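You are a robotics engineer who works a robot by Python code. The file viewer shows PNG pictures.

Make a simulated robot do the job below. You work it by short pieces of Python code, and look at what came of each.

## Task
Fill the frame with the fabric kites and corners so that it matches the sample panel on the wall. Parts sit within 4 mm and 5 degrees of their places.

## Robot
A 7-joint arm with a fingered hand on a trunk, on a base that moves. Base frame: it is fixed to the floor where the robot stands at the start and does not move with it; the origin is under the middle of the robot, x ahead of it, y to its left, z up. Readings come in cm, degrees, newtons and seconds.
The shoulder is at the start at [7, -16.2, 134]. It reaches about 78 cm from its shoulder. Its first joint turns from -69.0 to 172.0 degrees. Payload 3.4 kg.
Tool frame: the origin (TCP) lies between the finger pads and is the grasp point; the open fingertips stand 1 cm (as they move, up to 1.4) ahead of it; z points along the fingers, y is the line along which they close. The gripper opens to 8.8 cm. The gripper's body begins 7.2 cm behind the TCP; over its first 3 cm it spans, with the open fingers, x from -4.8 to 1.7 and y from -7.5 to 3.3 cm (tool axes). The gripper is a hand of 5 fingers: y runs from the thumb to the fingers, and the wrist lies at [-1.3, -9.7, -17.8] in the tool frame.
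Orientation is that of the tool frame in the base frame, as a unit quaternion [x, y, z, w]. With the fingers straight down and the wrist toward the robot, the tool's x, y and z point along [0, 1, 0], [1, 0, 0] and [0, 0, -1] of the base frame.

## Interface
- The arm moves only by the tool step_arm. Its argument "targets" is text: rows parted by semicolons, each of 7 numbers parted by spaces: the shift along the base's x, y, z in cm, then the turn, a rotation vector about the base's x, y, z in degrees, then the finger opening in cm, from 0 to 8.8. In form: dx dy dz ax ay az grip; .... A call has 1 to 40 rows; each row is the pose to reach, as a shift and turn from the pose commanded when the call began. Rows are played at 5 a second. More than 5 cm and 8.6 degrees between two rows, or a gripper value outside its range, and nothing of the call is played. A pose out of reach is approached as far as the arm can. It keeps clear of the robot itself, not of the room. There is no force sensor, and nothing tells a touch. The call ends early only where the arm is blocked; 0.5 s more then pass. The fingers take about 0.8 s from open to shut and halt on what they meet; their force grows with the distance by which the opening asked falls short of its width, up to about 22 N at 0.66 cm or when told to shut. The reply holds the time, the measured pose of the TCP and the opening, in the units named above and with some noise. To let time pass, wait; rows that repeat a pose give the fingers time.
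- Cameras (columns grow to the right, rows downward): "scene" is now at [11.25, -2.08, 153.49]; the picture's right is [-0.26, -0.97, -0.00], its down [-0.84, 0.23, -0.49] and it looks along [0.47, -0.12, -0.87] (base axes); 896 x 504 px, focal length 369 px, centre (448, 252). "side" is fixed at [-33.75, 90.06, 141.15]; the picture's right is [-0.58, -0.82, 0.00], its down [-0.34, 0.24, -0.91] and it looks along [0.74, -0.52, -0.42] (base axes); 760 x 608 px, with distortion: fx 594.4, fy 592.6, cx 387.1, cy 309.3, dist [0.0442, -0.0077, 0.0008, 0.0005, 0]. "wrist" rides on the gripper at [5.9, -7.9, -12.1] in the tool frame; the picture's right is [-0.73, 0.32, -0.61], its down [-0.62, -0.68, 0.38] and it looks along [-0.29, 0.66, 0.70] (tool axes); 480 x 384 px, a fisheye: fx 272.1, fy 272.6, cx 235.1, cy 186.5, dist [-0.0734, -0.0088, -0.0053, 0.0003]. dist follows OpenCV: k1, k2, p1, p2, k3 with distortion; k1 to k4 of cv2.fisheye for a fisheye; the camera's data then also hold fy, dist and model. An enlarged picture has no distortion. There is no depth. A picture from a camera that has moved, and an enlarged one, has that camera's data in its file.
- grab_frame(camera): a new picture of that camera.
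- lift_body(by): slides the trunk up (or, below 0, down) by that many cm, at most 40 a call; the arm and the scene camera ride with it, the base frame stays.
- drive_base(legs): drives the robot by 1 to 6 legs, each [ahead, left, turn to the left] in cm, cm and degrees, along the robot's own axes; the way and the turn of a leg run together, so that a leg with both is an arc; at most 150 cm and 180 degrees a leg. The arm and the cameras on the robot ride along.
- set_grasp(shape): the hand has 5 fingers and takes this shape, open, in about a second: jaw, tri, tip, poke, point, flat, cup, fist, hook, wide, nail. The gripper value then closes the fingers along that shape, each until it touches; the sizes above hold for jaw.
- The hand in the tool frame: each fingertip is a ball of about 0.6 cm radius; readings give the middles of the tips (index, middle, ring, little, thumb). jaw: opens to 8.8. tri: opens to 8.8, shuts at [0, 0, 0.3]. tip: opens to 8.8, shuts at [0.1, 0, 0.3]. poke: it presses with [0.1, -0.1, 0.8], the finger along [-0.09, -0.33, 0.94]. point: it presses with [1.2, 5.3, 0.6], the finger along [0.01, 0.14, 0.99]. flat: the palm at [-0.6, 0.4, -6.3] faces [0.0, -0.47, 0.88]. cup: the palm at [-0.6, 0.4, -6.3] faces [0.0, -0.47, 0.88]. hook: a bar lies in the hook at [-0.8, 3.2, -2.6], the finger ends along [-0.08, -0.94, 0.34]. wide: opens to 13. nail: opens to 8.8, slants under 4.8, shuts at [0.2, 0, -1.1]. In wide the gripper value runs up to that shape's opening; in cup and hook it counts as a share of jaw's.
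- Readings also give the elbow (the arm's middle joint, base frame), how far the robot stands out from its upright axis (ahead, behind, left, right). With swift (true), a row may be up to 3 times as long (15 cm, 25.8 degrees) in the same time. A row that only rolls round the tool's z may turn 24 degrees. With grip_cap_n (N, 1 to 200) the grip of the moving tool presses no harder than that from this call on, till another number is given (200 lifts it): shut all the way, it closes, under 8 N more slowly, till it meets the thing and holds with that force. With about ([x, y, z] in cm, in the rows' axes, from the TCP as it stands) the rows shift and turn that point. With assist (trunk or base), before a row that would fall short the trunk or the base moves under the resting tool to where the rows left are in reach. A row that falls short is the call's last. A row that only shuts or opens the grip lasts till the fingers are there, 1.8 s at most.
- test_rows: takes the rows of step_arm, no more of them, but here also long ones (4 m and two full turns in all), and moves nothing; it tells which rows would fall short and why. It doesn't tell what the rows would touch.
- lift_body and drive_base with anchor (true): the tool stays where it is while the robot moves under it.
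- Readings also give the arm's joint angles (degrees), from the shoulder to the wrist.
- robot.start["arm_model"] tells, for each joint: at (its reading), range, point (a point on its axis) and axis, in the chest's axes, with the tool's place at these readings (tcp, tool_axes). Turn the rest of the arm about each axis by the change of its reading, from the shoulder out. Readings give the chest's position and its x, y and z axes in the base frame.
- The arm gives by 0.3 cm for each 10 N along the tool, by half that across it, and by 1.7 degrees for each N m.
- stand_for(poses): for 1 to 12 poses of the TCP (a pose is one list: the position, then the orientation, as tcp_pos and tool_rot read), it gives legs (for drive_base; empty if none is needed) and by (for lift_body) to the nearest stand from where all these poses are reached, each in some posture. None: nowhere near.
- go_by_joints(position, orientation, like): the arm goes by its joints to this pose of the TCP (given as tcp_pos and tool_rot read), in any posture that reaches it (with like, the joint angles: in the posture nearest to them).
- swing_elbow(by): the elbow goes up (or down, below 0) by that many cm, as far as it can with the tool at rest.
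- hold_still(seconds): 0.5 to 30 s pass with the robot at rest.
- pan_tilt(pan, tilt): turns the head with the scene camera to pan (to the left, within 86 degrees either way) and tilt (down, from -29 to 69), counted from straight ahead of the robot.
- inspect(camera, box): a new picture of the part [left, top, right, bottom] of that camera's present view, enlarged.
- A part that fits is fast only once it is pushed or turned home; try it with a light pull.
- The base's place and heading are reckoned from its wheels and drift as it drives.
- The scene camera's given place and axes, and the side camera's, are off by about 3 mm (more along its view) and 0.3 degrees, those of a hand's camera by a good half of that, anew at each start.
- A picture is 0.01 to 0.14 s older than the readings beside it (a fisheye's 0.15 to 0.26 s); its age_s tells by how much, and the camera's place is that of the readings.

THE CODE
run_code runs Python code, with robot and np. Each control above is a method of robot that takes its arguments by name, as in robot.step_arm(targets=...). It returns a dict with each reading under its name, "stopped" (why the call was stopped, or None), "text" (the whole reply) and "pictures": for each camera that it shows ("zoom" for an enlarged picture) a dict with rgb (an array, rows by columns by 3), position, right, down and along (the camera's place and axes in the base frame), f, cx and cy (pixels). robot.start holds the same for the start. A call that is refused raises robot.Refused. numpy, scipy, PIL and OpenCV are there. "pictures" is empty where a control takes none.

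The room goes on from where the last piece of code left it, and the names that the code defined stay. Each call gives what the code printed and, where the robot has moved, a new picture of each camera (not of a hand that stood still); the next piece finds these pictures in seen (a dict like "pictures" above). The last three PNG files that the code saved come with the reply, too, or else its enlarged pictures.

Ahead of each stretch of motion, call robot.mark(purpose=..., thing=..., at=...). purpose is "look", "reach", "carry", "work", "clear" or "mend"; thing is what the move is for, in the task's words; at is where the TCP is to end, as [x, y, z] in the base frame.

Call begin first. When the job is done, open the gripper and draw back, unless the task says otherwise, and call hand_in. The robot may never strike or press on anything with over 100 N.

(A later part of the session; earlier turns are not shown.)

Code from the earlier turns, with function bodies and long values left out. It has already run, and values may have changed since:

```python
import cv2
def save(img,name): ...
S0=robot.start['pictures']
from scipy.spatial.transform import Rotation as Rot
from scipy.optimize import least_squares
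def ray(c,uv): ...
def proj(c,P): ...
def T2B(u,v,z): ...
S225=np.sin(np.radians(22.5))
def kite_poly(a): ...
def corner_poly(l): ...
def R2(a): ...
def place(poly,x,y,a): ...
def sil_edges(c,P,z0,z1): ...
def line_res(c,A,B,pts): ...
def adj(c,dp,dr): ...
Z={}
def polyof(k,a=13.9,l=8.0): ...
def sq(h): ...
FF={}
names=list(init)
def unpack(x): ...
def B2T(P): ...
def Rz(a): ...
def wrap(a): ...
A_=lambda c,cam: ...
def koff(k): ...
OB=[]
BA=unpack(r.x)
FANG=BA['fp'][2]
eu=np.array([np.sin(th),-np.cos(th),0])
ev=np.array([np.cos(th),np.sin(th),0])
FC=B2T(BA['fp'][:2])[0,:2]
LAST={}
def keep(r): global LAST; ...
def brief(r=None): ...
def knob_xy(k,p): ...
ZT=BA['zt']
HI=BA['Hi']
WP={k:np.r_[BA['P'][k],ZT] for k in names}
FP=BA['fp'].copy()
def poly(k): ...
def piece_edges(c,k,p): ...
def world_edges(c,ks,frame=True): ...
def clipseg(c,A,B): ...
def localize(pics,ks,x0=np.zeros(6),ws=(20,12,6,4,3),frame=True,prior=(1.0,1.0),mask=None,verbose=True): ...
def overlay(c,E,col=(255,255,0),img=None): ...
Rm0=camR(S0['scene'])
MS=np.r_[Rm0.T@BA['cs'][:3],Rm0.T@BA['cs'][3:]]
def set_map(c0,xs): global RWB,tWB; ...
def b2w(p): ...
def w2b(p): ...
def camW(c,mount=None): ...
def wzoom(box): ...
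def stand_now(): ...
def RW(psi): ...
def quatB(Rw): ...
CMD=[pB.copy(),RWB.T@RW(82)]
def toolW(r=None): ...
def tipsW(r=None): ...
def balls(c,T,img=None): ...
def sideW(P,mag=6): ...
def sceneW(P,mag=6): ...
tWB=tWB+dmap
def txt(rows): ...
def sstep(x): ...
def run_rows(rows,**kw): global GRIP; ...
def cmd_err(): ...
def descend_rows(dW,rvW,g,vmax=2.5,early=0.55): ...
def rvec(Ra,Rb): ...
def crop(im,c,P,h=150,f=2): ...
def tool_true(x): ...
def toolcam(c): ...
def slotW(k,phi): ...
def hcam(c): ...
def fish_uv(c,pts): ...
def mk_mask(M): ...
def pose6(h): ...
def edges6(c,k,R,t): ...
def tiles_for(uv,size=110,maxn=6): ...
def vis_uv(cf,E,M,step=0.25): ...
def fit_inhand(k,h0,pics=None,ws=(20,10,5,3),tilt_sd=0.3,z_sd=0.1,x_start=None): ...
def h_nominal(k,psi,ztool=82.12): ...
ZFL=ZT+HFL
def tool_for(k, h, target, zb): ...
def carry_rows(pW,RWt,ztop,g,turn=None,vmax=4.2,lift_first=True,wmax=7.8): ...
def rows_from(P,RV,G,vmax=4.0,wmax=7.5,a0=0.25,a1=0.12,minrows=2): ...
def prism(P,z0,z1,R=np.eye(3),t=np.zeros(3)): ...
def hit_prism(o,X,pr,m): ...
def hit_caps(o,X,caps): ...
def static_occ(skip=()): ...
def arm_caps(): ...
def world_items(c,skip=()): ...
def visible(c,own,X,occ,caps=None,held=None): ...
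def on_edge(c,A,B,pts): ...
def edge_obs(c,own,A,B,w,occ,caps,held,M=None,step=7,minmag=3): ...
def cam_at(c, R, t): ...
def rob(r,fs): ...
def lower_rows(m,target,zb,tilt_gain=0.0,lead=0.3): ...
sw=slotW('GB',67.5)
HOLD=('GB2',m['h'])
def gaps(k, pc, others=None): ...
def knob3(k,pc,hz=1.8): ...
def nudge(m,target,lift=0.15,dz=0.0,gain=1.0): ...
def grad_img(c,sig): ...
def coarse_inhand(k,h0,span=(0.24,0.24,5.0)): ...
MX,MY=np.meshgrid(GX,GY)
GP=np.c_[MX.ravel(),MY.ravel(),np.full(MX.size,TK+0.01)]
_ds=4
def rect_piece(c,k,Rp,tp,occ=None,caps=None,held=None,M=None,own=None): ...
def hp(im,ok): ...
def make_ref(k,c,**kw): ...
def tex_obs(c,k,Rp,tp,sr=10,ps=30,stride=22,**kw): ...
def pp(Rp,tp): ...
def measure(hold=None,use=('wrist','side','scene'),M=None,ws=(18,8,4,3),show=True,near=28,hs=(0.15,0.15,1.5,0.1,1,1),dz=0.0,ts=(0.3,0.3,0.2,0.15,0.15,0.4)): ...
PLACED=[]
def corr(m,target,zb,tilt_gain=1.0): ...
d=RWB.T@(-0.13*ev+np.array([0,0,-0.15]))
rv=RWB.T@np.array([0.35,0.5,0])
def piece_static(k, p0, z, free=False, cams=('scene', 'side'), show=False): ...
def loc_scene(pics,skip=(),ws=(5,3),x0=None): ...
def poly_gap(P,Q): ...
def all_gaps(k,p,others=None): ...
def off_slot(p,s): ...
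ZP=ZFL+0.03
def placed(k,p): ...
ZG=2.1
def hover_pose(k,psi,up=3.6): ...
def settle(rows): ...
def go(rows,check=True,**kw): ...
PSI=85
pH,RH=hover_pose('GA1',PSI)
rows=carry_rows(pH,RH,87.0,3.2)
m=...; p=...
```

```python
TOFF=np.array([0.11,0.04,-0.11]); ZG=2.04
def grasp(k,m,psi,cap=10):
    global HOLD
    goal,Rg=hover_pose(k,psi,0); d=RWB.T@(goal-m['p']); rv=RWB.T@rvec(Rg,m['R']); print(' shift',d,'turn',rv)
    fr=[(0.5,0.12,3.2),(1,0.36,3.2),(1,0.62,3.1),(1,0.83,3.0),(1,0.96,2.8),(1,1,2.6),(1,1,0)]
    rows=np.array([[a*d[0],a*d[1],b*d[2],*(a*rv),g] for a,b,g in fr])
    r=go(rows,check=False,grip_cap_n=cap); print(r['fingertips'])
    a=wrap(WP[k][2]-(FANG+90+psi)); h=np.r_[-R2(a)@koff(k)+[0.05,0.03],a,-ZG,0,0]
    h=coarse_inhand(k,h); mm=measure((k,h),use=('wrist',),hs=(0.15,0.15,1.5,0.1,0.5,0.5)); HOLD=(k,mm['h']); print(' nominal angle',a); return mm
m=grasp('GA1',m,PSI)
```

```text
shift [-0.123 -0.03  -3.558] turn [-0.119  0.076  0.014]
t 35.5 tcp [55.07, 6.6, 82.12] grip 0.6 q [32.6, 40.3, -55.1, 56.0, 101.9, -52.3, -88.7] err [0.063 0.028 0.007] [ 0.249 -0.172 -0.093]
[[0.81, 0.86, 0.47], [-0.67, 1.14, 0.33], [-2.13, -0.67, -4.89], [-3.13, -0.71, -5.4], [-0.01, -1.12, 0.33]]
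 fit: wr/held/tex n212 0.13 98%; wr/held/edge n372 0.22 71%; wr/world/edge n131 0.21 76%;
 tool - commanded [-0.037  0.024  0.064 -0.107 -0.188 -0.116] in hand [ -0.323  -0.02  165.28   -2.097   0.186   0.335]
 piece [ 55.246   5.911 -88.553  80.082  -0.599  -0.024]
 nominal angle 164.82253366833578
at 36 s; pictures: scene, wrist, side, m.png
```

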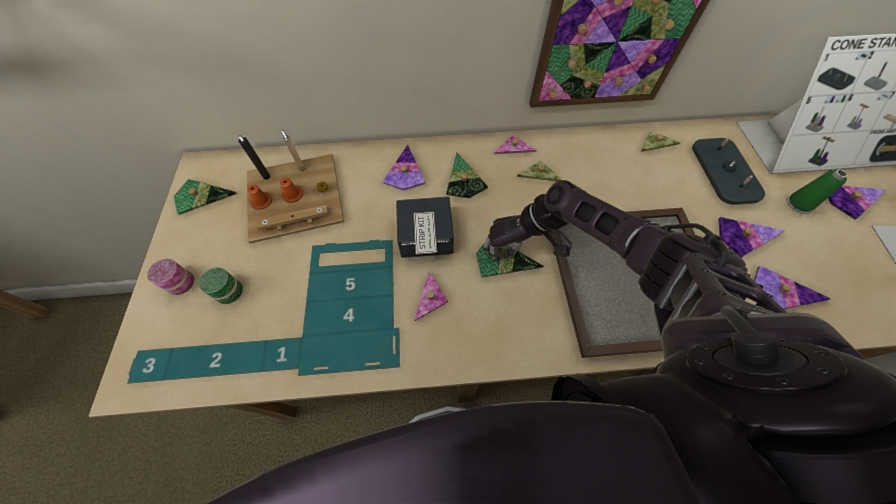

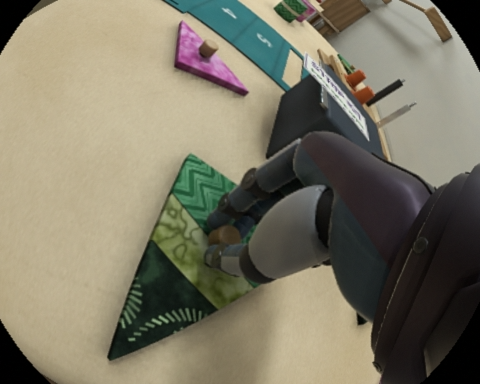

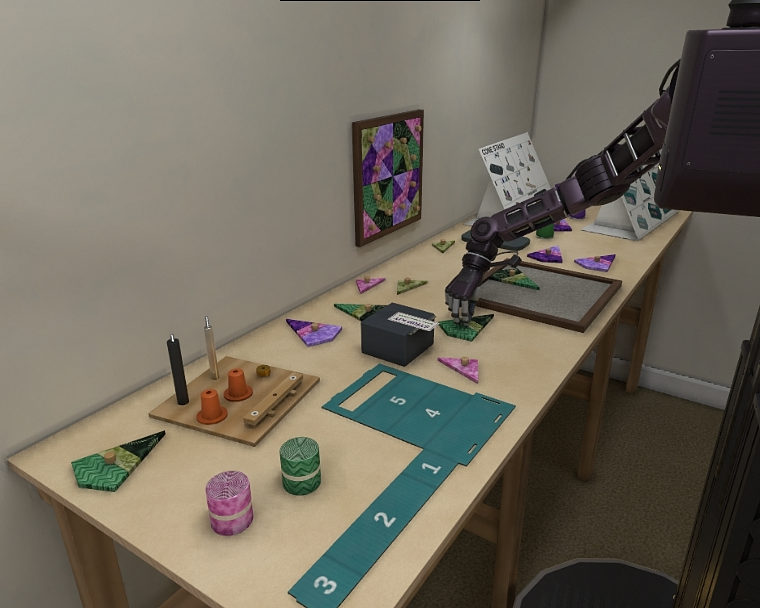

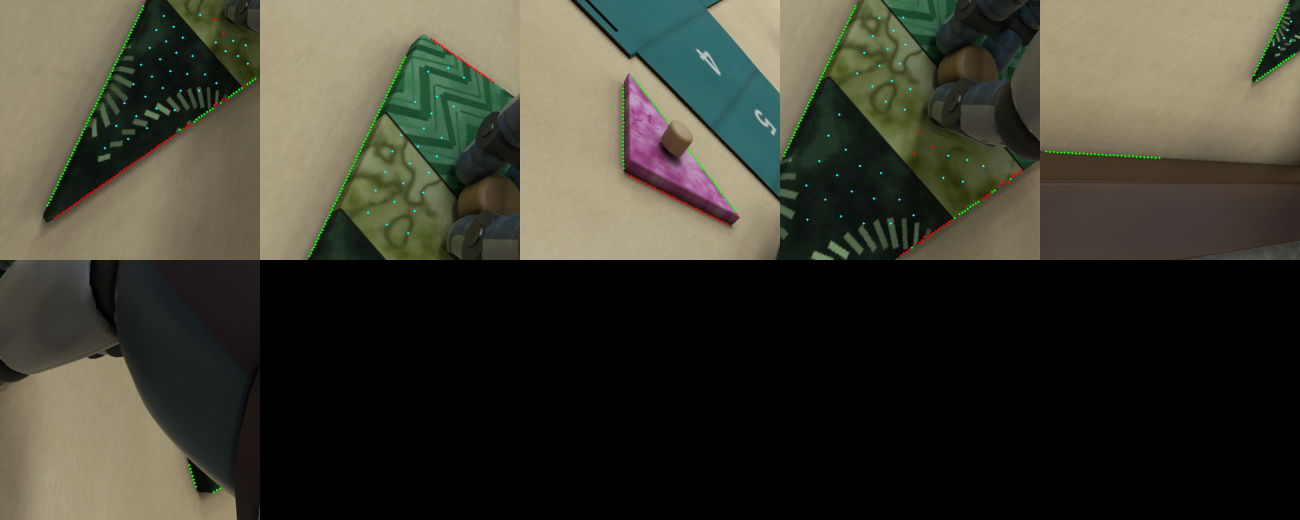

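```python
def round_edge(o,A,B,top,z,b):
    # silhouette line of a rounded edge; A,B: 2D ends (CCW), z: height of the sharp corner
    e=B-A; n=np.array([e[1],-e[0]])/np.linalg.norm(e); sg=1 if top else -1
    cz=z-sg*b; dn=n@(o[:2]-A)+b; dz=o[2]-cz; mvec=np.array([dz,-dn])/np.hypot(dn,dz)
    off=n*(-b+b*mvec[0]); zz=cz+b*mvec[1]
    return np.r_[A+off,zz],np.r_[B+off,zz]
def frame_edges2(c,fp,Hi,Ho,zt,hf,hfl,bf,bfb):
    out=[]; o=np.array(c['position']); Po=place(sq(Ho),*fp); Pi=place(sq(Hi),*fp)
    for i in range(4):
        j=(i+1)%4; n=np.array([Po[j,1]-Po[i,1],Po[i,0]-Po[j,0]])
        out.append(list(round_edge(o,Po[i],Po[j],False,zt,bfb) if n@(o[:2]-Po[i])>0 else round_edge(o,Po[i],Po[j],True,zt+hf,bf)))
        out.append(list(round_edge(o,Pi[j],Pi[i],True,zt+hf,bf))[::-1] if n@(o[:2]-Pi[i])>0 else [np.r_[Pi[i],zt+hfl],np.r_[Pi[j],zt+hfl]])
    return out
TX=[]
for k in names:
    if k in ('GA2','PA2','GB1'): continue
    p=BA['P'][k]; Rp,tp=Rz(p[2]),np.r_[p[:2],ZT]
    X,U=tex_obs(A_(Z[k,'side'],'side'),k,Rp,tp,sr=8)
    if len(X): TX.append((k,ray(Z[k,'scene'],proj(A_(Z[k,'scene'],'scene'),X@Rp.T+tp)),U))
def fba2(x):
    d=unpack(x[:-4]); bt,bb,bf,bfb=x[-4:]; R=[d['cs']/0.1,d['cd']/0.1,[(bt-bb)/0.05,(bf-bfb)/0.05]]
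    cc_={'scene':d['cs'],'side':d['cd']}; cache={}
    def A(c,cam):
        if id(c) not in cache: cache[id(c)]=adj(c,cc_[cam][:3],cc_[cam][3:])
        return cache[id(c)]
    for k,cam,c,i,top,pts in OB:
        if not len(pts): continue
        P=place(polyof(k,d['a'],d['l']),*d['P'][k]); ca=A(c,cam)
        R.append(line_res(ca,*round_edge(ca['position'],P[i],P[(i+1)%len(P)],top,d['zt']+d['t']*top,bt if top else bb),pts))
    for cam in FF:
        for c,i,pts in FF[cam][1]:
            if len(pts): R.append(0.6*line_res(A(c,cam),*frame_edges2(A(c,cam),d['fp'],d['Hi'],d['Ho'],d['zt'],d['hf'],d['hfl'],bf,bfb)[i],pts))
    for k,dr,U in TX:
        o=np.array(S0['scene']['position'])+d['cs'][:3]; dd=dr@Rot.from_rotvec(np.radians(d['cs'][3:])).as_matrix().T
        X=o+dd*((d['zt']+d['t']-o[2])/dd[:,2])[:,None]; R.append((proj(A(Z[k,'side'],'side'),X)-U).ravel())
    return np.concatenate(R)
x1=np.r_[BA['cs'],BA['cd'],BA['zt'],BA['a'],BA['l'],BA['t'],BA['fp'],BA['Hi'],BA['Ho'],BA['hf'],BA['hfl'],np.concatenate([BA['P'][k] for k in names]),0.03,0.03,0.03,0.03]
r=least_squares(fba2,x1,loss='soft_l1',f_scale=0.3,max_nfev=15); BA2=unpack(r.x[:-4]); BV=r.x[-4:]; print(np.median(abs(r.fun)),'bevels',BV,[len(t[2]) for t in TX])
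for k,v in BA2.items():
    if k!='P': print(k,v,'was',BA[k])
print({k:BA2['P'][k]-BA['P'][k] for k in names})
```

```text
0.06886873481969763 bevels [0.08  0.068 0.161 0.168] [102, 29, 29, 29, 105, 105, 78, 94, 29]
cs [ 0.    -0.003 -0.04   0.187 -0.159 -0.071] was [-0.001 -0.004 -0.031  0.197 -0.138 -0.068]
cd [-0.     0.003  0.04   0.144 -0.158  0.303] was [ 0.001  0.004  0.031  0.147 -0.158  0.296]
zt 79.93732256753171 was 79.97165367441934
a 14.043115192064318 was 14.005545432640313
l 8.104655610168397 was 8.072535881949468
t 0.8991302925381248 was 0.8384337542859033
fp [ 59.391 -23.082 -68.73 ] was [ 59.344 -23.06  -68.731]
Hi 14.346277280993716 was 14.36403121033973
Ho 16.206368812907137 was 16.159617909901122
hf 1.713689296214346 was 1.6372318876769554
hfl 0.8111786904320786 was 0.7627614898106496
{'GA2': array([ 0.022, -0.002,  0.007]), 'PB1': array([ 0.041, -0.003,  0.017]), 'GB1': array([ 0.045, -0.01 , -0.001]), 'CP1': array([ 0.05 , -0.007,  0.014]), 'CO1': array([ 0.045, -0.008,  0.013]), 'CO2': array([ 0.065, -0.033,  0.015]), 'PA1': array([ 0.057, -0.042, -0.055]), 'PB2': array([ 0.047, -0.037,  0.007]), 'PA2': array([ 0.078, -0.059, -0.004]), 'GA1': array([ 0.038, -0.022,  0.006]), 'GB2': array([ 0.038, -0.022,  0.004]), 'CP2': array([ 0.029, -0.011, -0.002])}
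at 36 s; pictures: none, as the robot has not moved
```

```python
BA_old=BA; BA=BA2; cc={'scene':BA['cs'],'side':BA['cd']}
ZT=BA['zt']; TK=BA['t']; KA=BA['a']; CL=BA['l']; HI=BA['Hi']; HO=BA['Ho']; HF=BA['hf']; HFL=BA['hfl']; FP=BA['fp'].copy(); ZFL=ZT+HFL; ZP=ZFL
sd=A_(S0['side'],'side'); FC=B2T(FP[:2])[0,:2]; PT={k:np.r_[B2T(p[:2])[0,:2],wrap(p[2]-FANG)] for k,p in BA['P'].items()}
gb=WP['GB2'].copy()
WP={k:np.r_[BA['P'][k],ZT] for k in names}
def edges6(c,k,R,t):
    P=poly(k); o=R.T@(np.array(c['position'])-t)
    return [[R@X+t for X in round_edge(o,P[i],P[(i+1)%len(P)],top,TK*top,BV[0] if top else BV[1])] for i,top in sil_edges({'position':o},P,0,0)]
def piece_edges(c,k,p): return edges6(c,k,Rz(p[2]),np.r_[p[:2],p[3]])
def frame_edges(c,fp,Hi,Ho,zt,hf,hfl): return frame_edges2(c,fp,Hi,Ho,zt,hf,hfl,BV[2],BV[3])
GP[:,2]=TK; GPs=GP.reshape(*MX.shape,3)[::_ds,::_ds]
_tex=tex_obs
def tex_obs(c,k,Rp,tp,**kw):
    X,U=_tex(c,k,Rp,tp,**kw)
    if len(X): U=U+proj(c,(X-[0,0,0.01])@Rp.T+tp)-proj(c,X@Rp.T+tp); X=X-[0,0,0.01]
    return X,U
for k in names: make_ref(k,A_(Z[k,'scene' if k!='GA2' else 'side'],'scene' if k!='GA2' else 'side'),occ=static_occ())
WP['GB2']=np.r_[gb[:2]+[0.04,-0.02],gb[2],ZP]
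MS[3:]+=Rm0.T@(BA['cs'][3:]-BA_old['cs'][3:]); tWB=tWB+[0.01,-0.01,0]
p=piece_static('GB2',WP['GB2'],ZP,free=True)
G0=(HI-KA)/3.414; RK=G0/S225+kite_poly(KA)[0,0]; GC=(HI*(2-np.sqrt(2))-CL)/3.414; RC=(HI-GC)*np.sqrt(2)-corner_poly(CL)[0,0]; print(G0,GC,RK,RC)
placed('GB2',p); print(off_slot(p,slotW('GB',67.5)),all_gaps('GB2',p))
ZG=2.1
m=measure(('GA1',HOLD[1]+[0,0,0,-0.03,0,0]),use=('wrist',),hs=(0.15,0.15,1.5,0.1,0.5,0.5)); HOLD=('GA1',m['h'])
from scipy.optimize import linprog
ASSIGN={'GB2':67.5,'GA1':22.5,'CP2':225,'GA2':202.5,'GB1':247.5,'PB1':292.5,'CP1':45,'CO2':135,'PA2':157.5,'CO1':315,'PA1':337.5,'PB2':112.5}
def contacts():
    # (a, edge of a, b or wall): shared edges in the finished panel
    S={k:place(poly(k),*slotW(k,ph)) for k,ph in ASSIGN.items()}; C=[]
    W=place(sq(HI),*FP)
    for a,P in S.items():
        for i in range(len(P)):
            e=P[(i+1)%len(P)]-P[i]; n=np.array([e[1],-e[0]])/np.linalg.norm(e)
            for j in range(4):
                f=W[(j+1)%4]-W[j]; nw=np.array([f[1],-f[0]])/np.linalg.norm(f)
                if nw@n>0.99 and abs(nw@(W[j]-P[i]))<0.3: C+=[(a,None,n,X,nw@(W[j]-X)) for X in (P[i],P[(i+1)%len(P)])]
            if a[0]=='C': continue
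            for b,Q in S.items():
                if b==a or (b[0]!='C' and b<a): continue
                for j in range(len(Q)):
                    f=Q[(j+1)%len(Q)]-Q[j]; nq=np.array([f[1],-f[0]])/np.linalg.norm(f)
                    if nq@n<-0.99 and abs(n@(Q[j]-P[i]))<0.3 and np.linalg.norm(P[i]+e/2-Q[j]-f/2)<4: C+=[(a,b,n,X,n@(Q[j]-X)) for X in (P[i],P[(i+1)%len(P)])]
    return C
def plan_targets(verbose=True):
    # poses of the pieces still to come that keep all gaps most even
    C=contacts(); rest=[k for k in ASSIGN if k not in PLACED]; S={k:slotW(k,ph) for k,ph in ASSIGN.items()}
    def gapv(x):
        D={k:x[3*i:3*i+3] for i,k in enumerate(rest)}; D.update({k:np.r_[WP[k][:2]-S[k][:2],wrap(WP[k][2]-S[k][2])] for k in PLACED})
        def mv(k,X): r=X-S[k][:2]; return D[k][:2]+np.radians(D[k][2])*np.array([-r[1],r[0]])
        return np.array([g-n@mv(a,X)+(n@mv(b,X) if b else 0) for a,b,n,X,g in C])
    act=np.array([(a in rest) or (b in rest) for a,b,_,_,_ in C]); wall=np.array([b is None for a,b,_,_,_ in C]); cor=np.array([a[0]=='C' or (b or 'x')[0]=='C' for a,b,_,_,_ in C])
    x=least_squares(lambda x:np.r_[(np.exp(-(gapv(x)+0.04*wall-0.02*cor)/0.08))[act],x*np.tile([0.5,0.5,0.06],len(rest))],np.zeros(3*len(rest))).x
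    TG={k:S[k]+x[3*i:3*i+3] for i,k in enumerate(rest)}; g=gapv(x)
    if verbose:
        for k in rest: print(k,off_slot(TG[k],S[k]),'least gap',min(v for v,c in zip(g,C) if k in c[:2]).round(3))
    return TG
TG=plan_targets()
```

```text
GB2 [ 68.959 -23.143 179.718  80.769  -0.013   0.014] n [32] med 0.05
0.08879967455459799 0.08763885514724964 9.62347974891375 16.344188548718456
[-0.155  0.004  0.949] {'far': 0.049}
 fit: wr/held/tex n216 0.12 96%; wr/held/edge n372 0.19 98%; wr/world/edge n130 0.14 76%; wr/world/tex n14 0.32 100%;
 tool - commanded [ 0.003  0.015  0.053 -0.076 -0.17  -0.093] in hand [ -0.338  -0.029 165.273  -2.147   0.271   0.372]
 piece [ 55.308   5.882 -88.537  80.021  -0.627   0.065]
GA1 [-0.113  0.05   0.632] least gap 0.125
CP2 [0.037 0.029 0.177] least gap 0.108
GA2 [ 0.068 -0.036  0.496] least gap 0.112
GB1 [0.067 0.034 0.445] least gap 0.106
PB1 [0.019 0.076 0.447] least gap 0.129
CP1 [-0.047 -0.036  0.213] least gap 0.114
CO2 [ 0.02  -0.034  0.294] least gap 0.094
PA2 [ 0.017 -0.093  0.591] least gap 0.083
CO1 [-0.036  0.044  0.173] least gap 0.115
PA1 [-0.044  0.084  0.504] least gap 0.113
PB2 [-0.086 -0.076  0.747] least gap 0.09
at 36 s; pictures: m.png
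```

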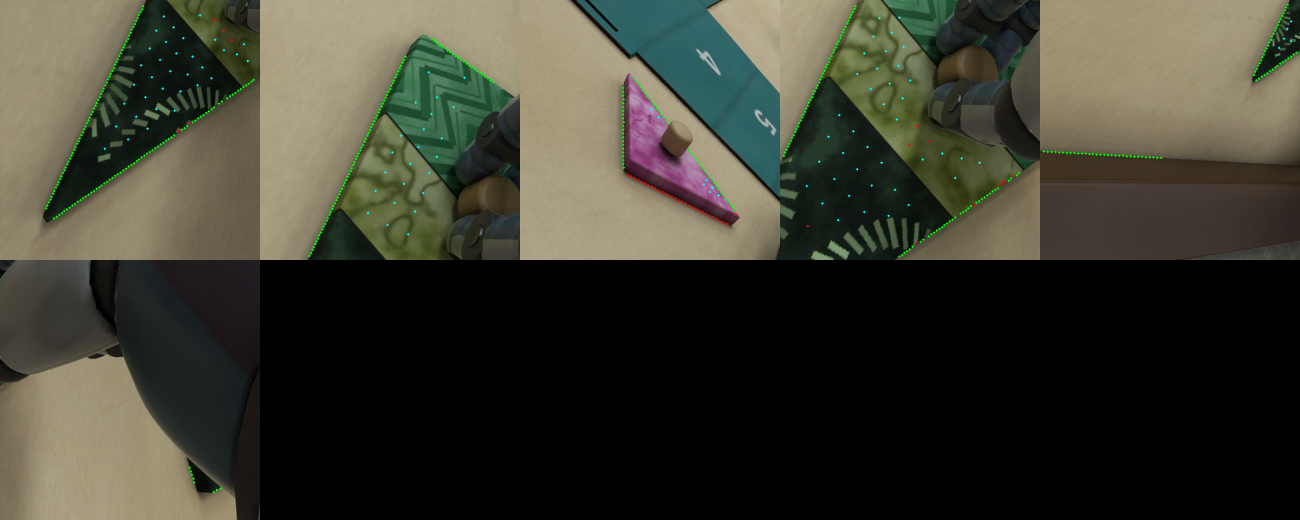

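```python
TOFF=np.array([0.11,0.02,-0.08])
def carry_to(k,tg,zb,ztop=87.3,turn=None,tilt=None):
    h=HOLD[1].copy(); h[4:6]=0; pT,RT_=tool_for(k,h,tg,zb)
    if tilt is not None:
        Rr=Rot.from_rotvec(np.radians(tilt)).as_matrix(); c0=np.r_[tg[:2],zb]; pT=c0+Rr@(pT-c0); RT_=Rr@RT_
    return settle(carry_rows(pT-TOFF,RT_,ztop,0,turn=turn))
def look(k,coarse=True,**kw):
    global HOLD
    h=coarse_inhand(k,HOLD[1]) if coarse else HOLD[1]
    m=measure((k,h),**kw); HOLD=(k,m['h']); pc=m['piece']; R,t=pose6(pc); zs=(np.c_[poly(k),np.zeros(len(poly(k)))]@R.T+t)[:,2]-ZFL
    print(' off slot',off_slot(pc,slotW(k,ASSIGN[k])),'gaps',all_gaps(k,pc),'corners over the felt',zs); return m
def offs(tg,du,dv,da=0): return tg+np.r_[(du*eu+dv*ev)[:2],da]
k='GA1'; tg=slotW(k,22.5); t1=offs(tg,-0.2,-0.35,0.3)
robot.mark(purpose='carry',thing='green kite with the black tip',at=[float(x) for x in w2b([*knob_xy(k,tg),ZFL+ZG])])
rows=carry_to(k,t1,ZT+HF+0.6); print(len(rows))
if go(rows): m=look(k)
```

```text
26
t 40.9 tcp [66.07, -29.59, 84.65] grip 0.58 q [1.5, 55.8, -16.8, 57.2, 26.3, -38.9, 68.5] err [-0.128  0.012  0.172] [ 0.042  0.156 -0.039]
 fit: wr/world/edge n569 0.67 72%; wr/world/tex n306 0.24 100%; wr/held/tex n124 0.25 94%; wr/held/edge n337 0.50 56%; si/held/tex n114 0.16 100%; si/held/edge n100 0.26 89%; sc/world/edge n268 0.22 85%; sc/held/tex n60 0.09 100%; sc/held/edge n92 0.18 85%;
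 tool - commanded [ 0.085  0.068  0.113 -0.079  0.119  0.142] in hand [ -0.274  -0.106 167.074  -2.171  -0.196   0.633]
 piece [ 65.635 -30.027 136.01   82.419   0.079   0.762]
 hand camera alone, minus all [-0.04   0.03  -0.138  0.125  0.138  0.34 ]
 off slot [-0.154 -0.383  2.24 ] gaps {'right': 0.106, 'GB2': 0.326} corners over the felt [1.77  1.678 1.61  1.589]
at 41 s; pictures: scene, wrist, side, m.png
```

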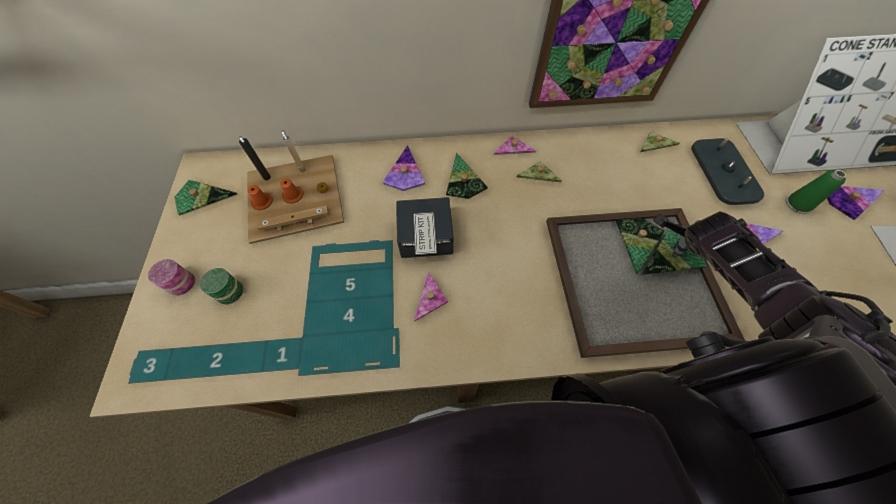

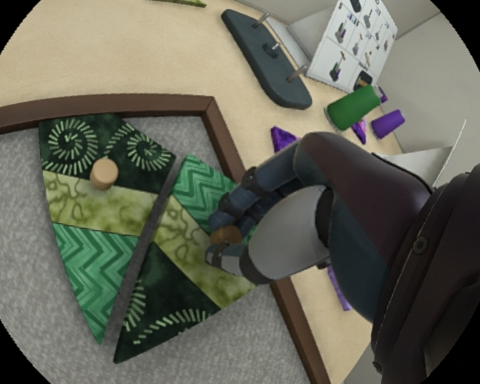

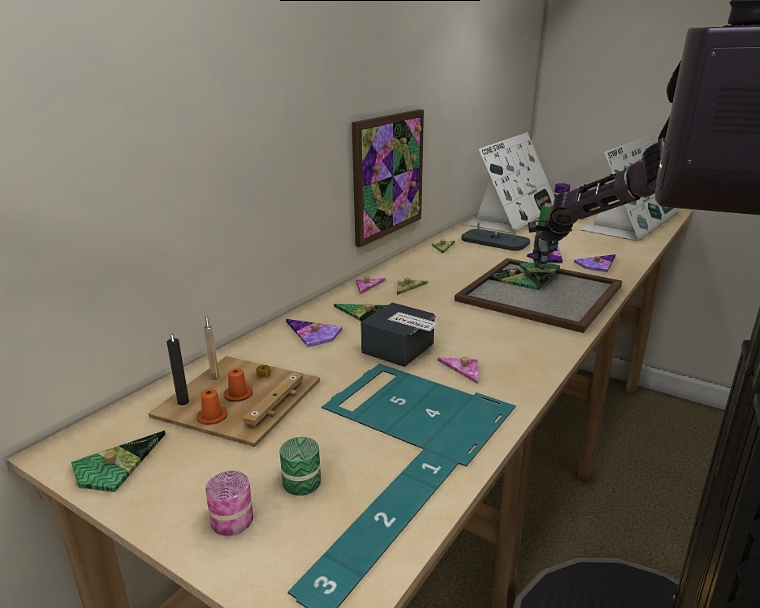

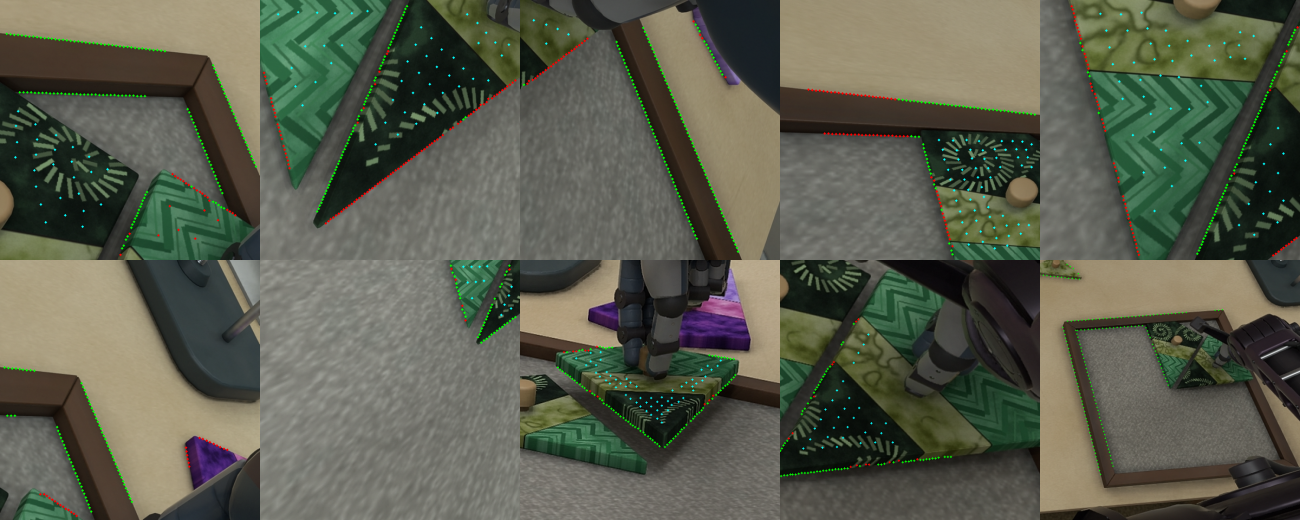

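```python
_w=WP['GA1'].copy(); WP['GA1']=np.r_[m['piece'][:3],m['piece'][3]]
for cams in (('scene',),('side',),('scene','side')):
    p=piece_static('GB2',WP['GB2'],ZP,cams=cams,free=len(cams)>1); print(off_slot(p,slotW('GB',67.5)),all_gaps('GB2',p))
WP['GA1']=_w; WP['GB2']=np.r_[p[:4]]
m=look('GA1',coarse=False)
```

```text
GB2 [ 68.961 -23.204 179.726  80.748  -0.001   0.002] n [81] med 0.04
[-0.098 -0.017  0.957] {'far': 0.069}
GB2 [ 68.994 -23.2   179.744  80.749  -0.     -0.   ] n [86] med 0.05
[-0.09   0.016  0.975] {'far': 0.036}
GB2 [ 68.975 -23.202 179.74   80.748  -0.038  -0.006] n [79, 85] med 0.21
[-0.095 -0.003  0.971] {'far': 0.055}
 fit: wr/world/edge n566 0.43 83%; wr/world/tex n308 0.99 50%; wr/held/tex n124 0.27 100%; wr/held/edge n336 0.52 60%; si/held/tex n116 0.16 100%; si/held/edge n97 0.29 91%; sc/world/edge n267 0.16 99%; sc/held/tex n60 0.07 100%; sc/held/edge n91 0.21 85%;
 tool - commanded [ 0.105  0.038  0.09  -0.032  0.113  0.155] in hand [ -0.275  -0.104 167.073  -2.162  -0.227   0.604]
 piece [ 65.655 -30.054 136.021  82.407   0.085   0.747]
 hand camera alone, minus all [-0.023 -0.012 -0.028  0.091  0.305  0.293]
 off slot [-0.122 -0.374  2.252] gaps {'right': 0.074, 'GB2': 0.296} corners over the felt [1.756 1.664 1.598 1.578]
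at 41 s; pictures: m.png
```

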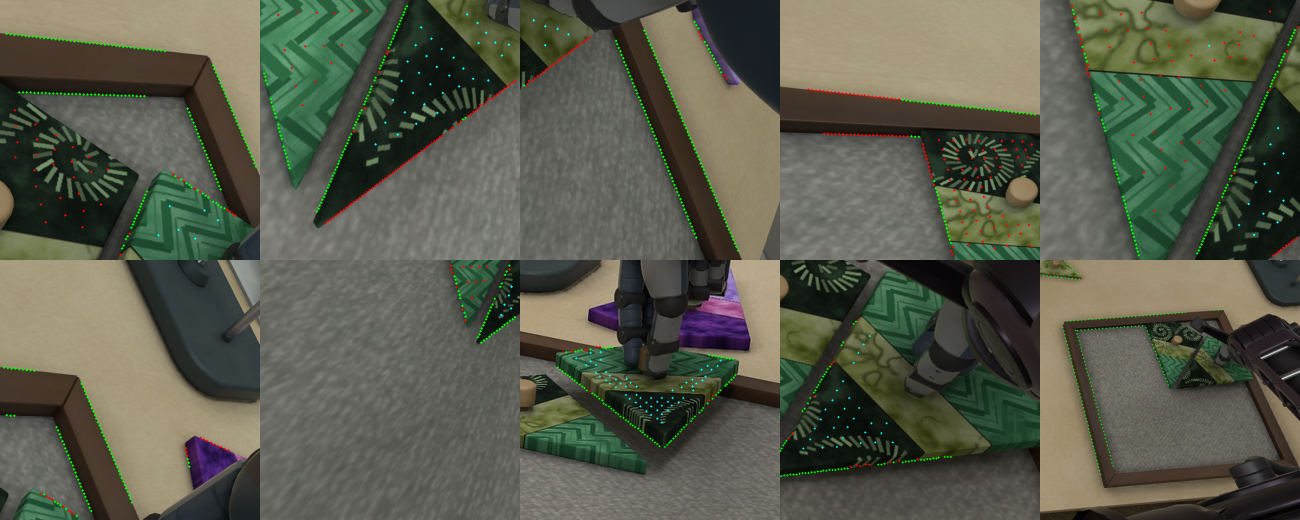

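```python
def frame_side(held=None,skip=()):
    pics=[sideW(T2B(FC[0]+du,FC[1]+dv,81)) for du,dv in [(-11,-9),(11,-9),(11,9),(-11,9)]]
    occ=static_occ(skip); caps=arm_caps(); p=FP.copy()
    for w in (5,3):
        obs=[(c,i,edge_obs(c,'F%d'%(i//2),A,B,w,occ,caps,held)) for c in pics for i,(A,B) in enumerate(frame_edges(c,p,HI,HO,ZT,HF,HFL))]; obs=[o for o in obs if len(o[2])>2]
        f=lambda q:np.concatenate([line_res(c,*frame_edges(c,q,HI,HO,ZT,HF,HFL)[i],pts) for c,i,pts in obs])
        p=least_squares(lambda q:rob(f(q),0.6),p).x
    print('frame moved by',off_slot(p,FP),'n',len(f(p)),'med',np.median(abs(f(p))).round(3),'before',np.median(abs(f(FP))).round(3)); return p
fp=frame_side(prism(poly('GA1'),0,TK,*pose6(m['piece'])),('GA1',))
```

```text
frame moved by [-0.012 -0.005  0.01 ] n 1216 med 0.096 before 0.133
at 41 s; pictures: 345_zoom.png, 346_zoom.png, 347_zoom.png
```

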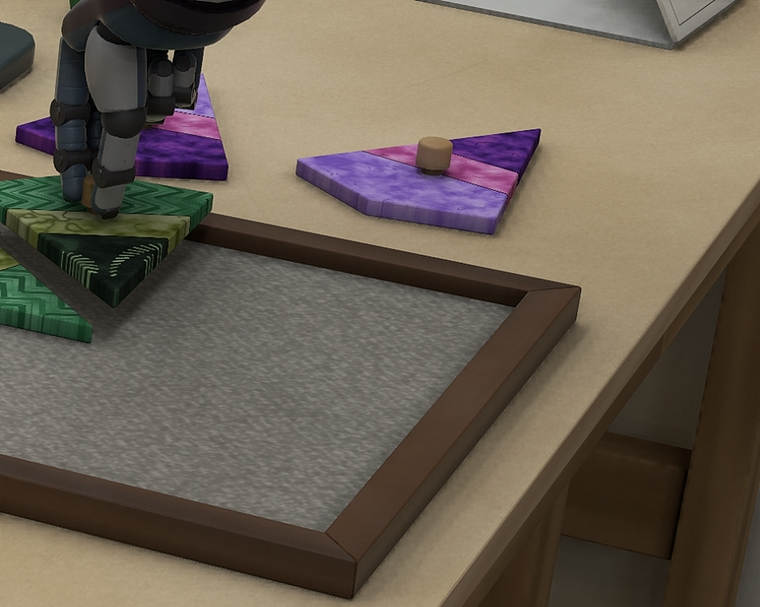

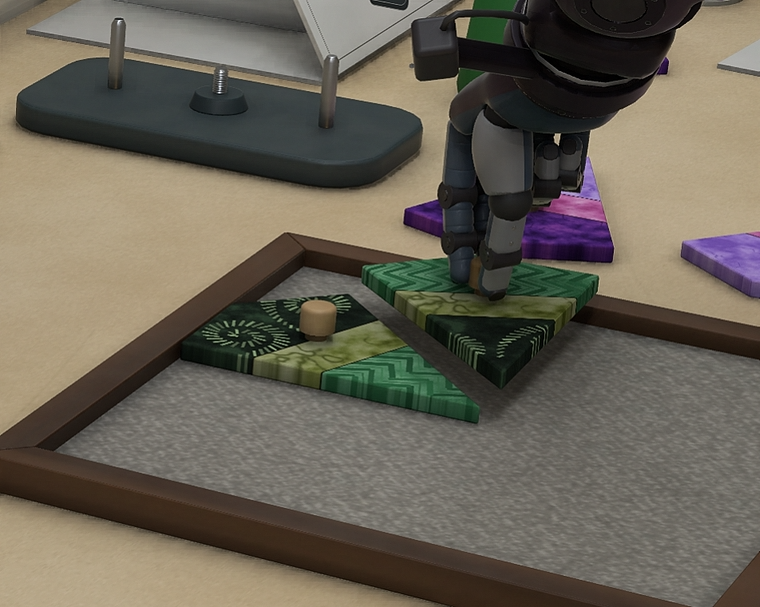

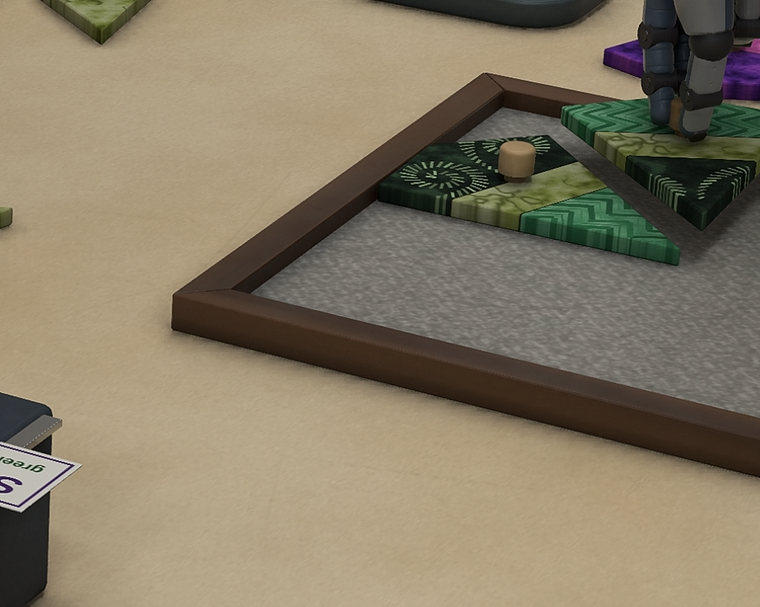

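```python
cs=[wzoom([90,260,190,360]) for i in range(4)]
g=lambda c:cv2.cvtColor(c['rgb'],cv2.COLOR_RGB2GRAY).astype(np.float32)
for c in cs: print(c['age_s'],c['position'],c['along'],cv2.phaseCorrelate(g(cs[0]),g(c))[0])
cs=[robot.inspect(camera='scene',box=[580,200,730,284])['pictures']['zoom'] for i in range(3)]
for c in cs: print(c['age_s'],c['position'],c['along'],cv2.phaseCorrelate(g(cs[0]),g(c))[0])
save(cs[0]['rgb'],'a.png')
```

```text
0.183 [ 62.22 -20.78  96.65] [ 0.421 -0.579 -0.698] (0.0, -2.842170943040401e-14)
0.183 [ 62.22 -20.78  96.65] [ 0.421 -0.579 -0.698] (0.002760076438221404, -0.010435553118355756)
0.183 [ 62.22 -20.78  96.65] [ 0.421 -0.579 -0.698] (-0.004020551814392093, -0.001363926328110665)
0.183 [ 62.22 -20.78  96.65] [ 0.421 -0.579 -0.698] (-0.010805013723256707, -0.006607378613438186)
0.039 [ 14.64   6.03 153.62] [ 0.462  0.147 -0.874] (0.0, 0.0)
0.039 [ 14.64   6.03 153.62] [ 0.462  0.147 -0.874] (0.008323616880545615, 0.0008261609608837261)
0.039 [ 14.64   6.03 153.62] [ 0.462  0.147 -0.874] (0.006403706613923532, 0.0035843128250974132)
at 41 s; pictures: a.png
```

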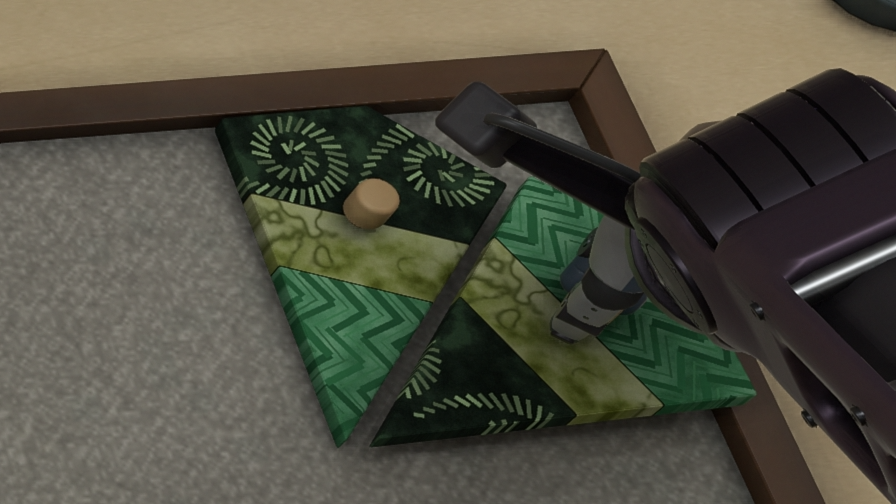

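```python
def rest(s=0.5): return keep(robot.hold_still(seconds=s))
rest(); print(LAST['t'],cmd_err())
m=look('GA1',coarse=False)
```

```text
41.4 (array([-0.148,  0.012,  0.162]), array([ 0.042,  0.156, -0.039]))
 fit: wr/world/edge n558 0.26 81%; wr/world/tex n306 0.48 98%; wr/held/tex n122 0.16 100%; wr/held/edge n341 0.22 88%; si/held/tex n110 0.17 100%; si/held/edge n96 0.22 94%; sc/world/edge n267 0.12 99%; sc/held/tex n60 0.05 100%; sc/held/edge n94 0.16 86%;
 tool - commanded [0.063 0.043 0.031 0.142 0.145 0.183] in hand [ -0.285  -0.095 167.041  -2.113  -0.423   0.63 ]
 piece [ 65.608 -30.029 136.018  82.397   0.104   0.903]
 hand camera alone, minus all [-0.017  0.    -0.031  0.023  0.248  0.098]
 off slot [-0.162 -0.409  2.249] gaps {'right': 0.114, 'GB2': 0.291} corners over the felt [1.767 1.655 1.575 1.551]
at 41 s; pictures: scene, wrist, side, m.png
```

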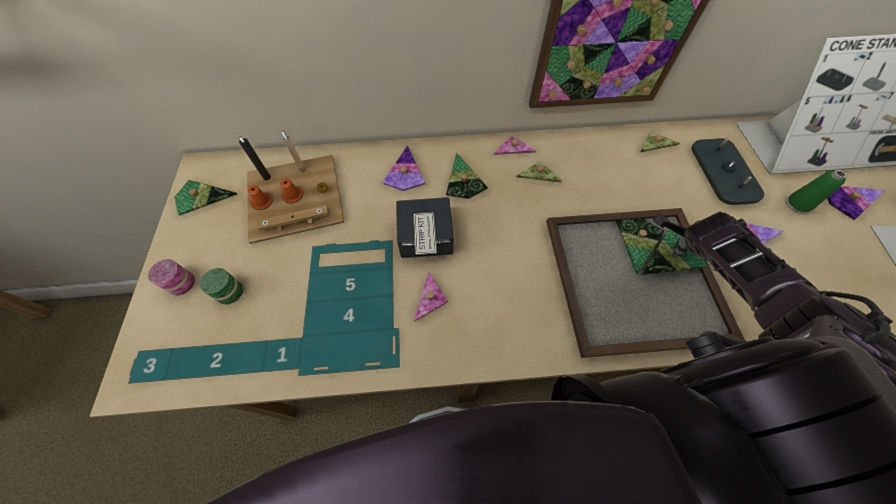

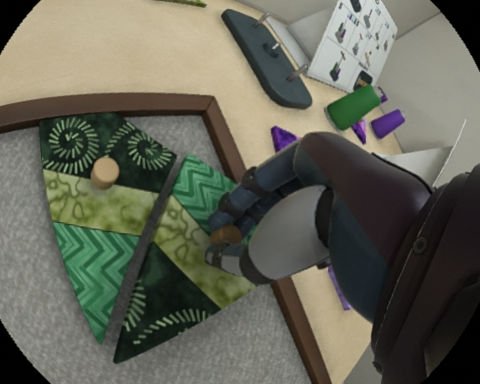

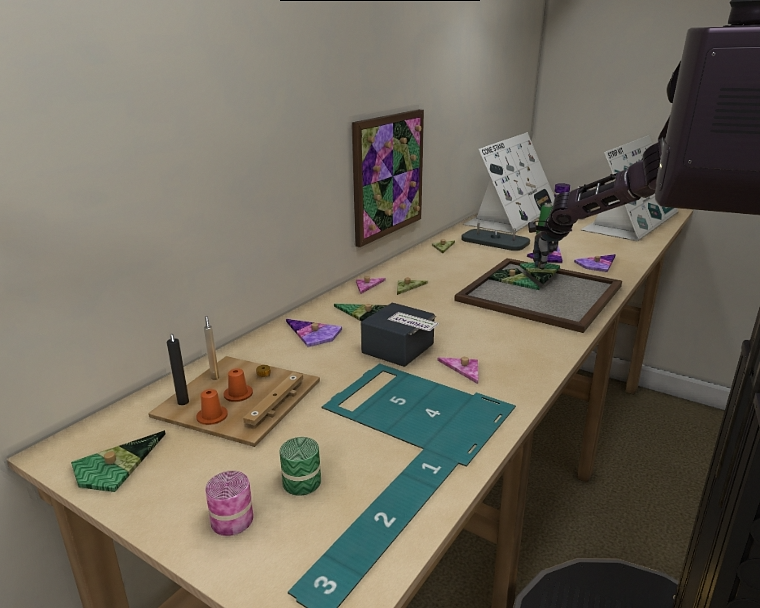

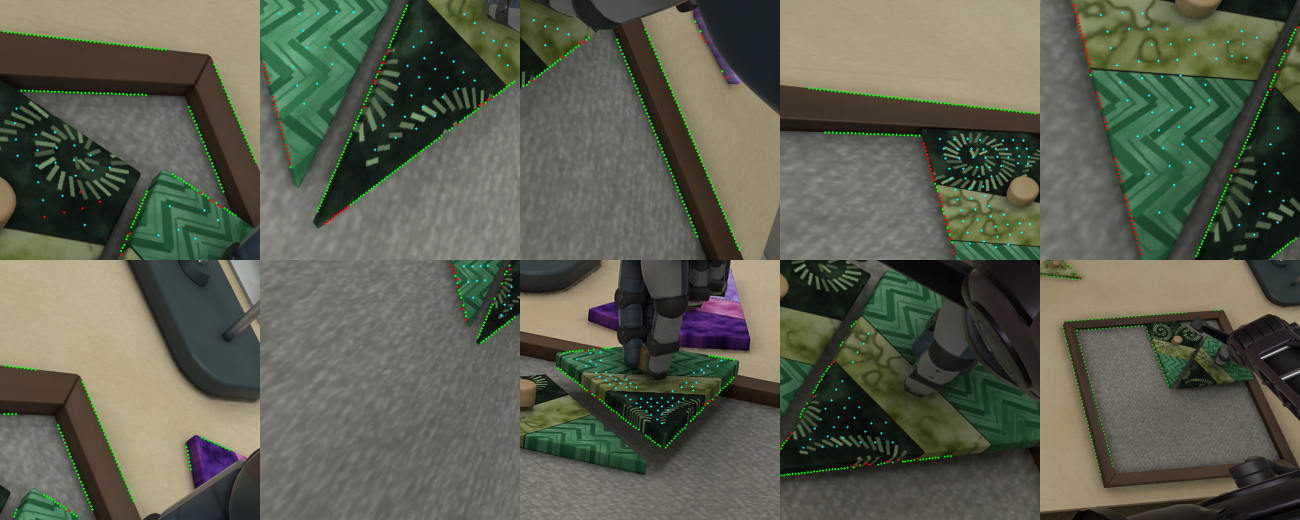

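```python
def move_piece(m,tg,zb,fr,tilt_gain=0.0,wait=True,**kw):
    d,rv=corr(m,tg,zb,tilt_gain)
    rows=np.array([[a*d[0],a*d[1],b*d[2],*(a*rv),0] for a,b in fr]); go(rows,check=False,**kw)
    if wait: rest()
FR_DOWN=[(0.6,0.03),(1,0.1),(1,0.22),(1,0.4),(1,0.62),(1,0.82),(1,0.95),(1,1)]
t1=offs(tg,-0.22,-0.25,0.5)
move_piece(m,t1,ZFL+0.2,FR_DOWN,0.7); m=look('GA1',coarse=False); print('aimed at',off_slot(t1,tg))
```

```text
shift [ 0.1    0.107 -1.445] turn [-0.064 -0.633 -1.749]
t 43.2 tcp [66.44, -29.52, 82.97] grip 0.58 q [4.7, 52.4, -17.2, 51.7, 23.0, -37.0, 69.1] err [ 0.142 -0.025 -0.063] [0.15  0.02  0.019]
 fit: wr/world/edge n528 0.22 94%; wr/world/tex n302 0.36 88%; wr/held/tex n118 0.16 100%; wr/held/edge n135 0.58 89%; si/held/tex n120 0.13 100%; si/held/edge n34 0.12 100%; sc/world/edge n288 0.18 99%; sc/held/tex n48 0.10 100%; sc/held/edge n58 0.13 90%;
 tool - commanded [ 0.248  0.076 -0.132  0.205 -0.073  0.272] in hand [ -0.285  -0.091 166.73   -2.103  -0.702   0.605]
 piece [ 65.93  -29.879 134.048  80.795  -0.138   0.184]
 hand camera alone, minus all [-0.018  0.005  0.007  0.016  0.344 -0.003]
 off slot [-0.185 -0.055  0.279] gaps {'right': 0.256, 'GB2': 0.046} corners over the felt [0.051 0.066 0.043 0.023]
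aimed at [-0.22 -0.25  0.5 ]
at 44 s; pictures: scene, wrist, side, m.png
```

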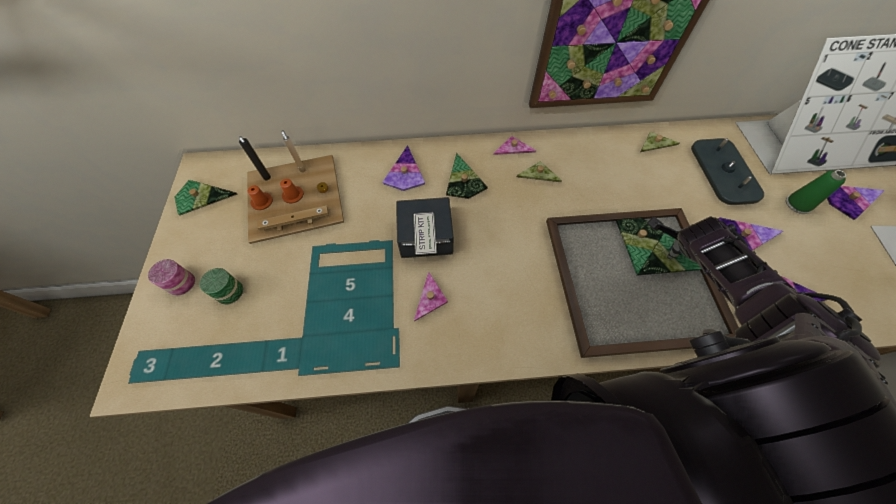

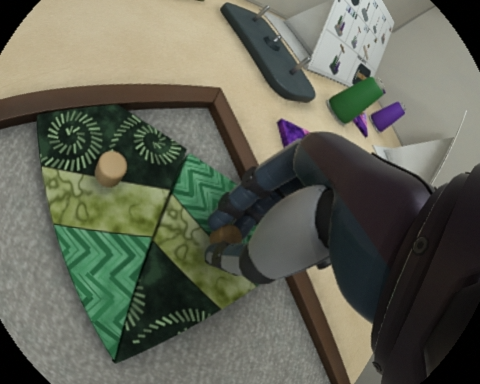

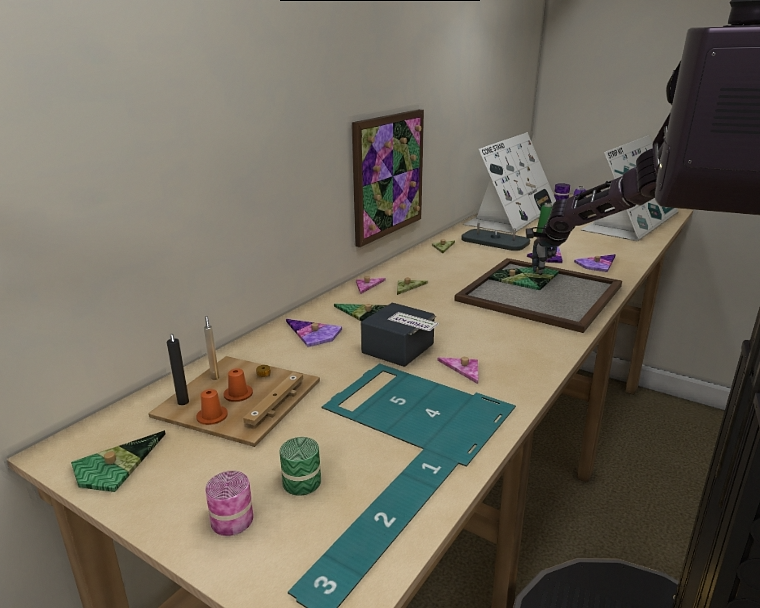

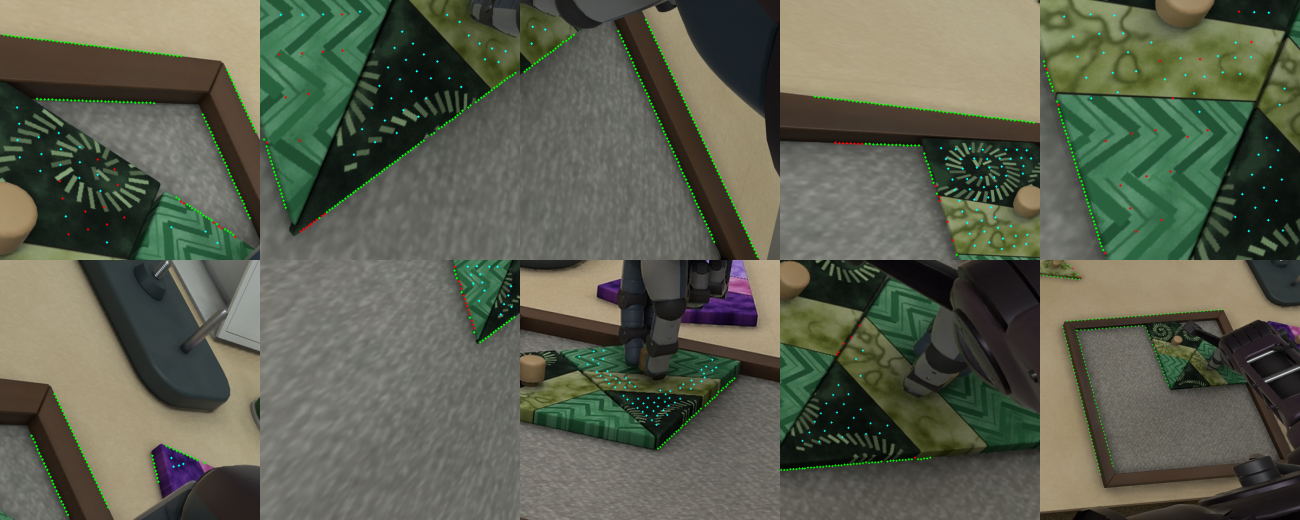

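```python
t2=offs(tg,-0.06,-0.01,0.4)
move_piece(m,t2,ZFL-0.12,[(0.6,0),(1,0),(1,0.5),(1,1)]); m=look('GA1',coarse=False); print('aimed at',off_slot(t2,tg)); print(LAST['chest position'],LAST['chest axes'])
```

```text
shift [ 0.089 -0.098 -0.166] turn [0.    0.    0.121]
t 44.9 tcp [66.39, -29.7, 82.88] grip 0.62 q [5.1, 52.2, -17.3, 51.0, 23.2, -36.6, 68.7] err [ 0.003 -0.106  0.014] [ 0.05  -0.036 -0.102]
 fit: wr/world/edge n543 0.21 93%; wr/world/tex n306 0.37 93%; wr/held/tex n116 0.15 98%; wr/held/edge n155 0.46 93%; si/held/tex n110 0.15 99%; si/held/edge n35 0.11 100%; sc/world/edge n290 0.17 98%; sc/held/tex n52 0.05 100%; sc/held/edge n61 0.09 93%;
 tool - commanded [ 0.205  0.031 -0.056  0.238 -0.114  0.194] in hand [ -0.286  -0.053 166.11   -2.07   -0.45    0.619]
 piece [ 65.995 -29.99  133.472  80.737   0.115   0.019]
 hand camera alone, minus all [-0.013 -0.003  0.042  0.005  0.185  0.002]
 off slot [-0.058 -0.034 -0.297] gaps {'right': 0.135, 'GB2': 0.035} corners over the felt [ 0.005 -0.023 -0.021 -0.011]
aimed at [-0.06 -0.01  0.4 ]
[4.16, 1.41, 134.25] [[0.8439, 0.5364, 0.0], [-0.5364, 0.8439, 0.0026], [0.0014, -0.0022, 1.0]]
at 45 s; pictures: scene, wrist, side, m.png
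```

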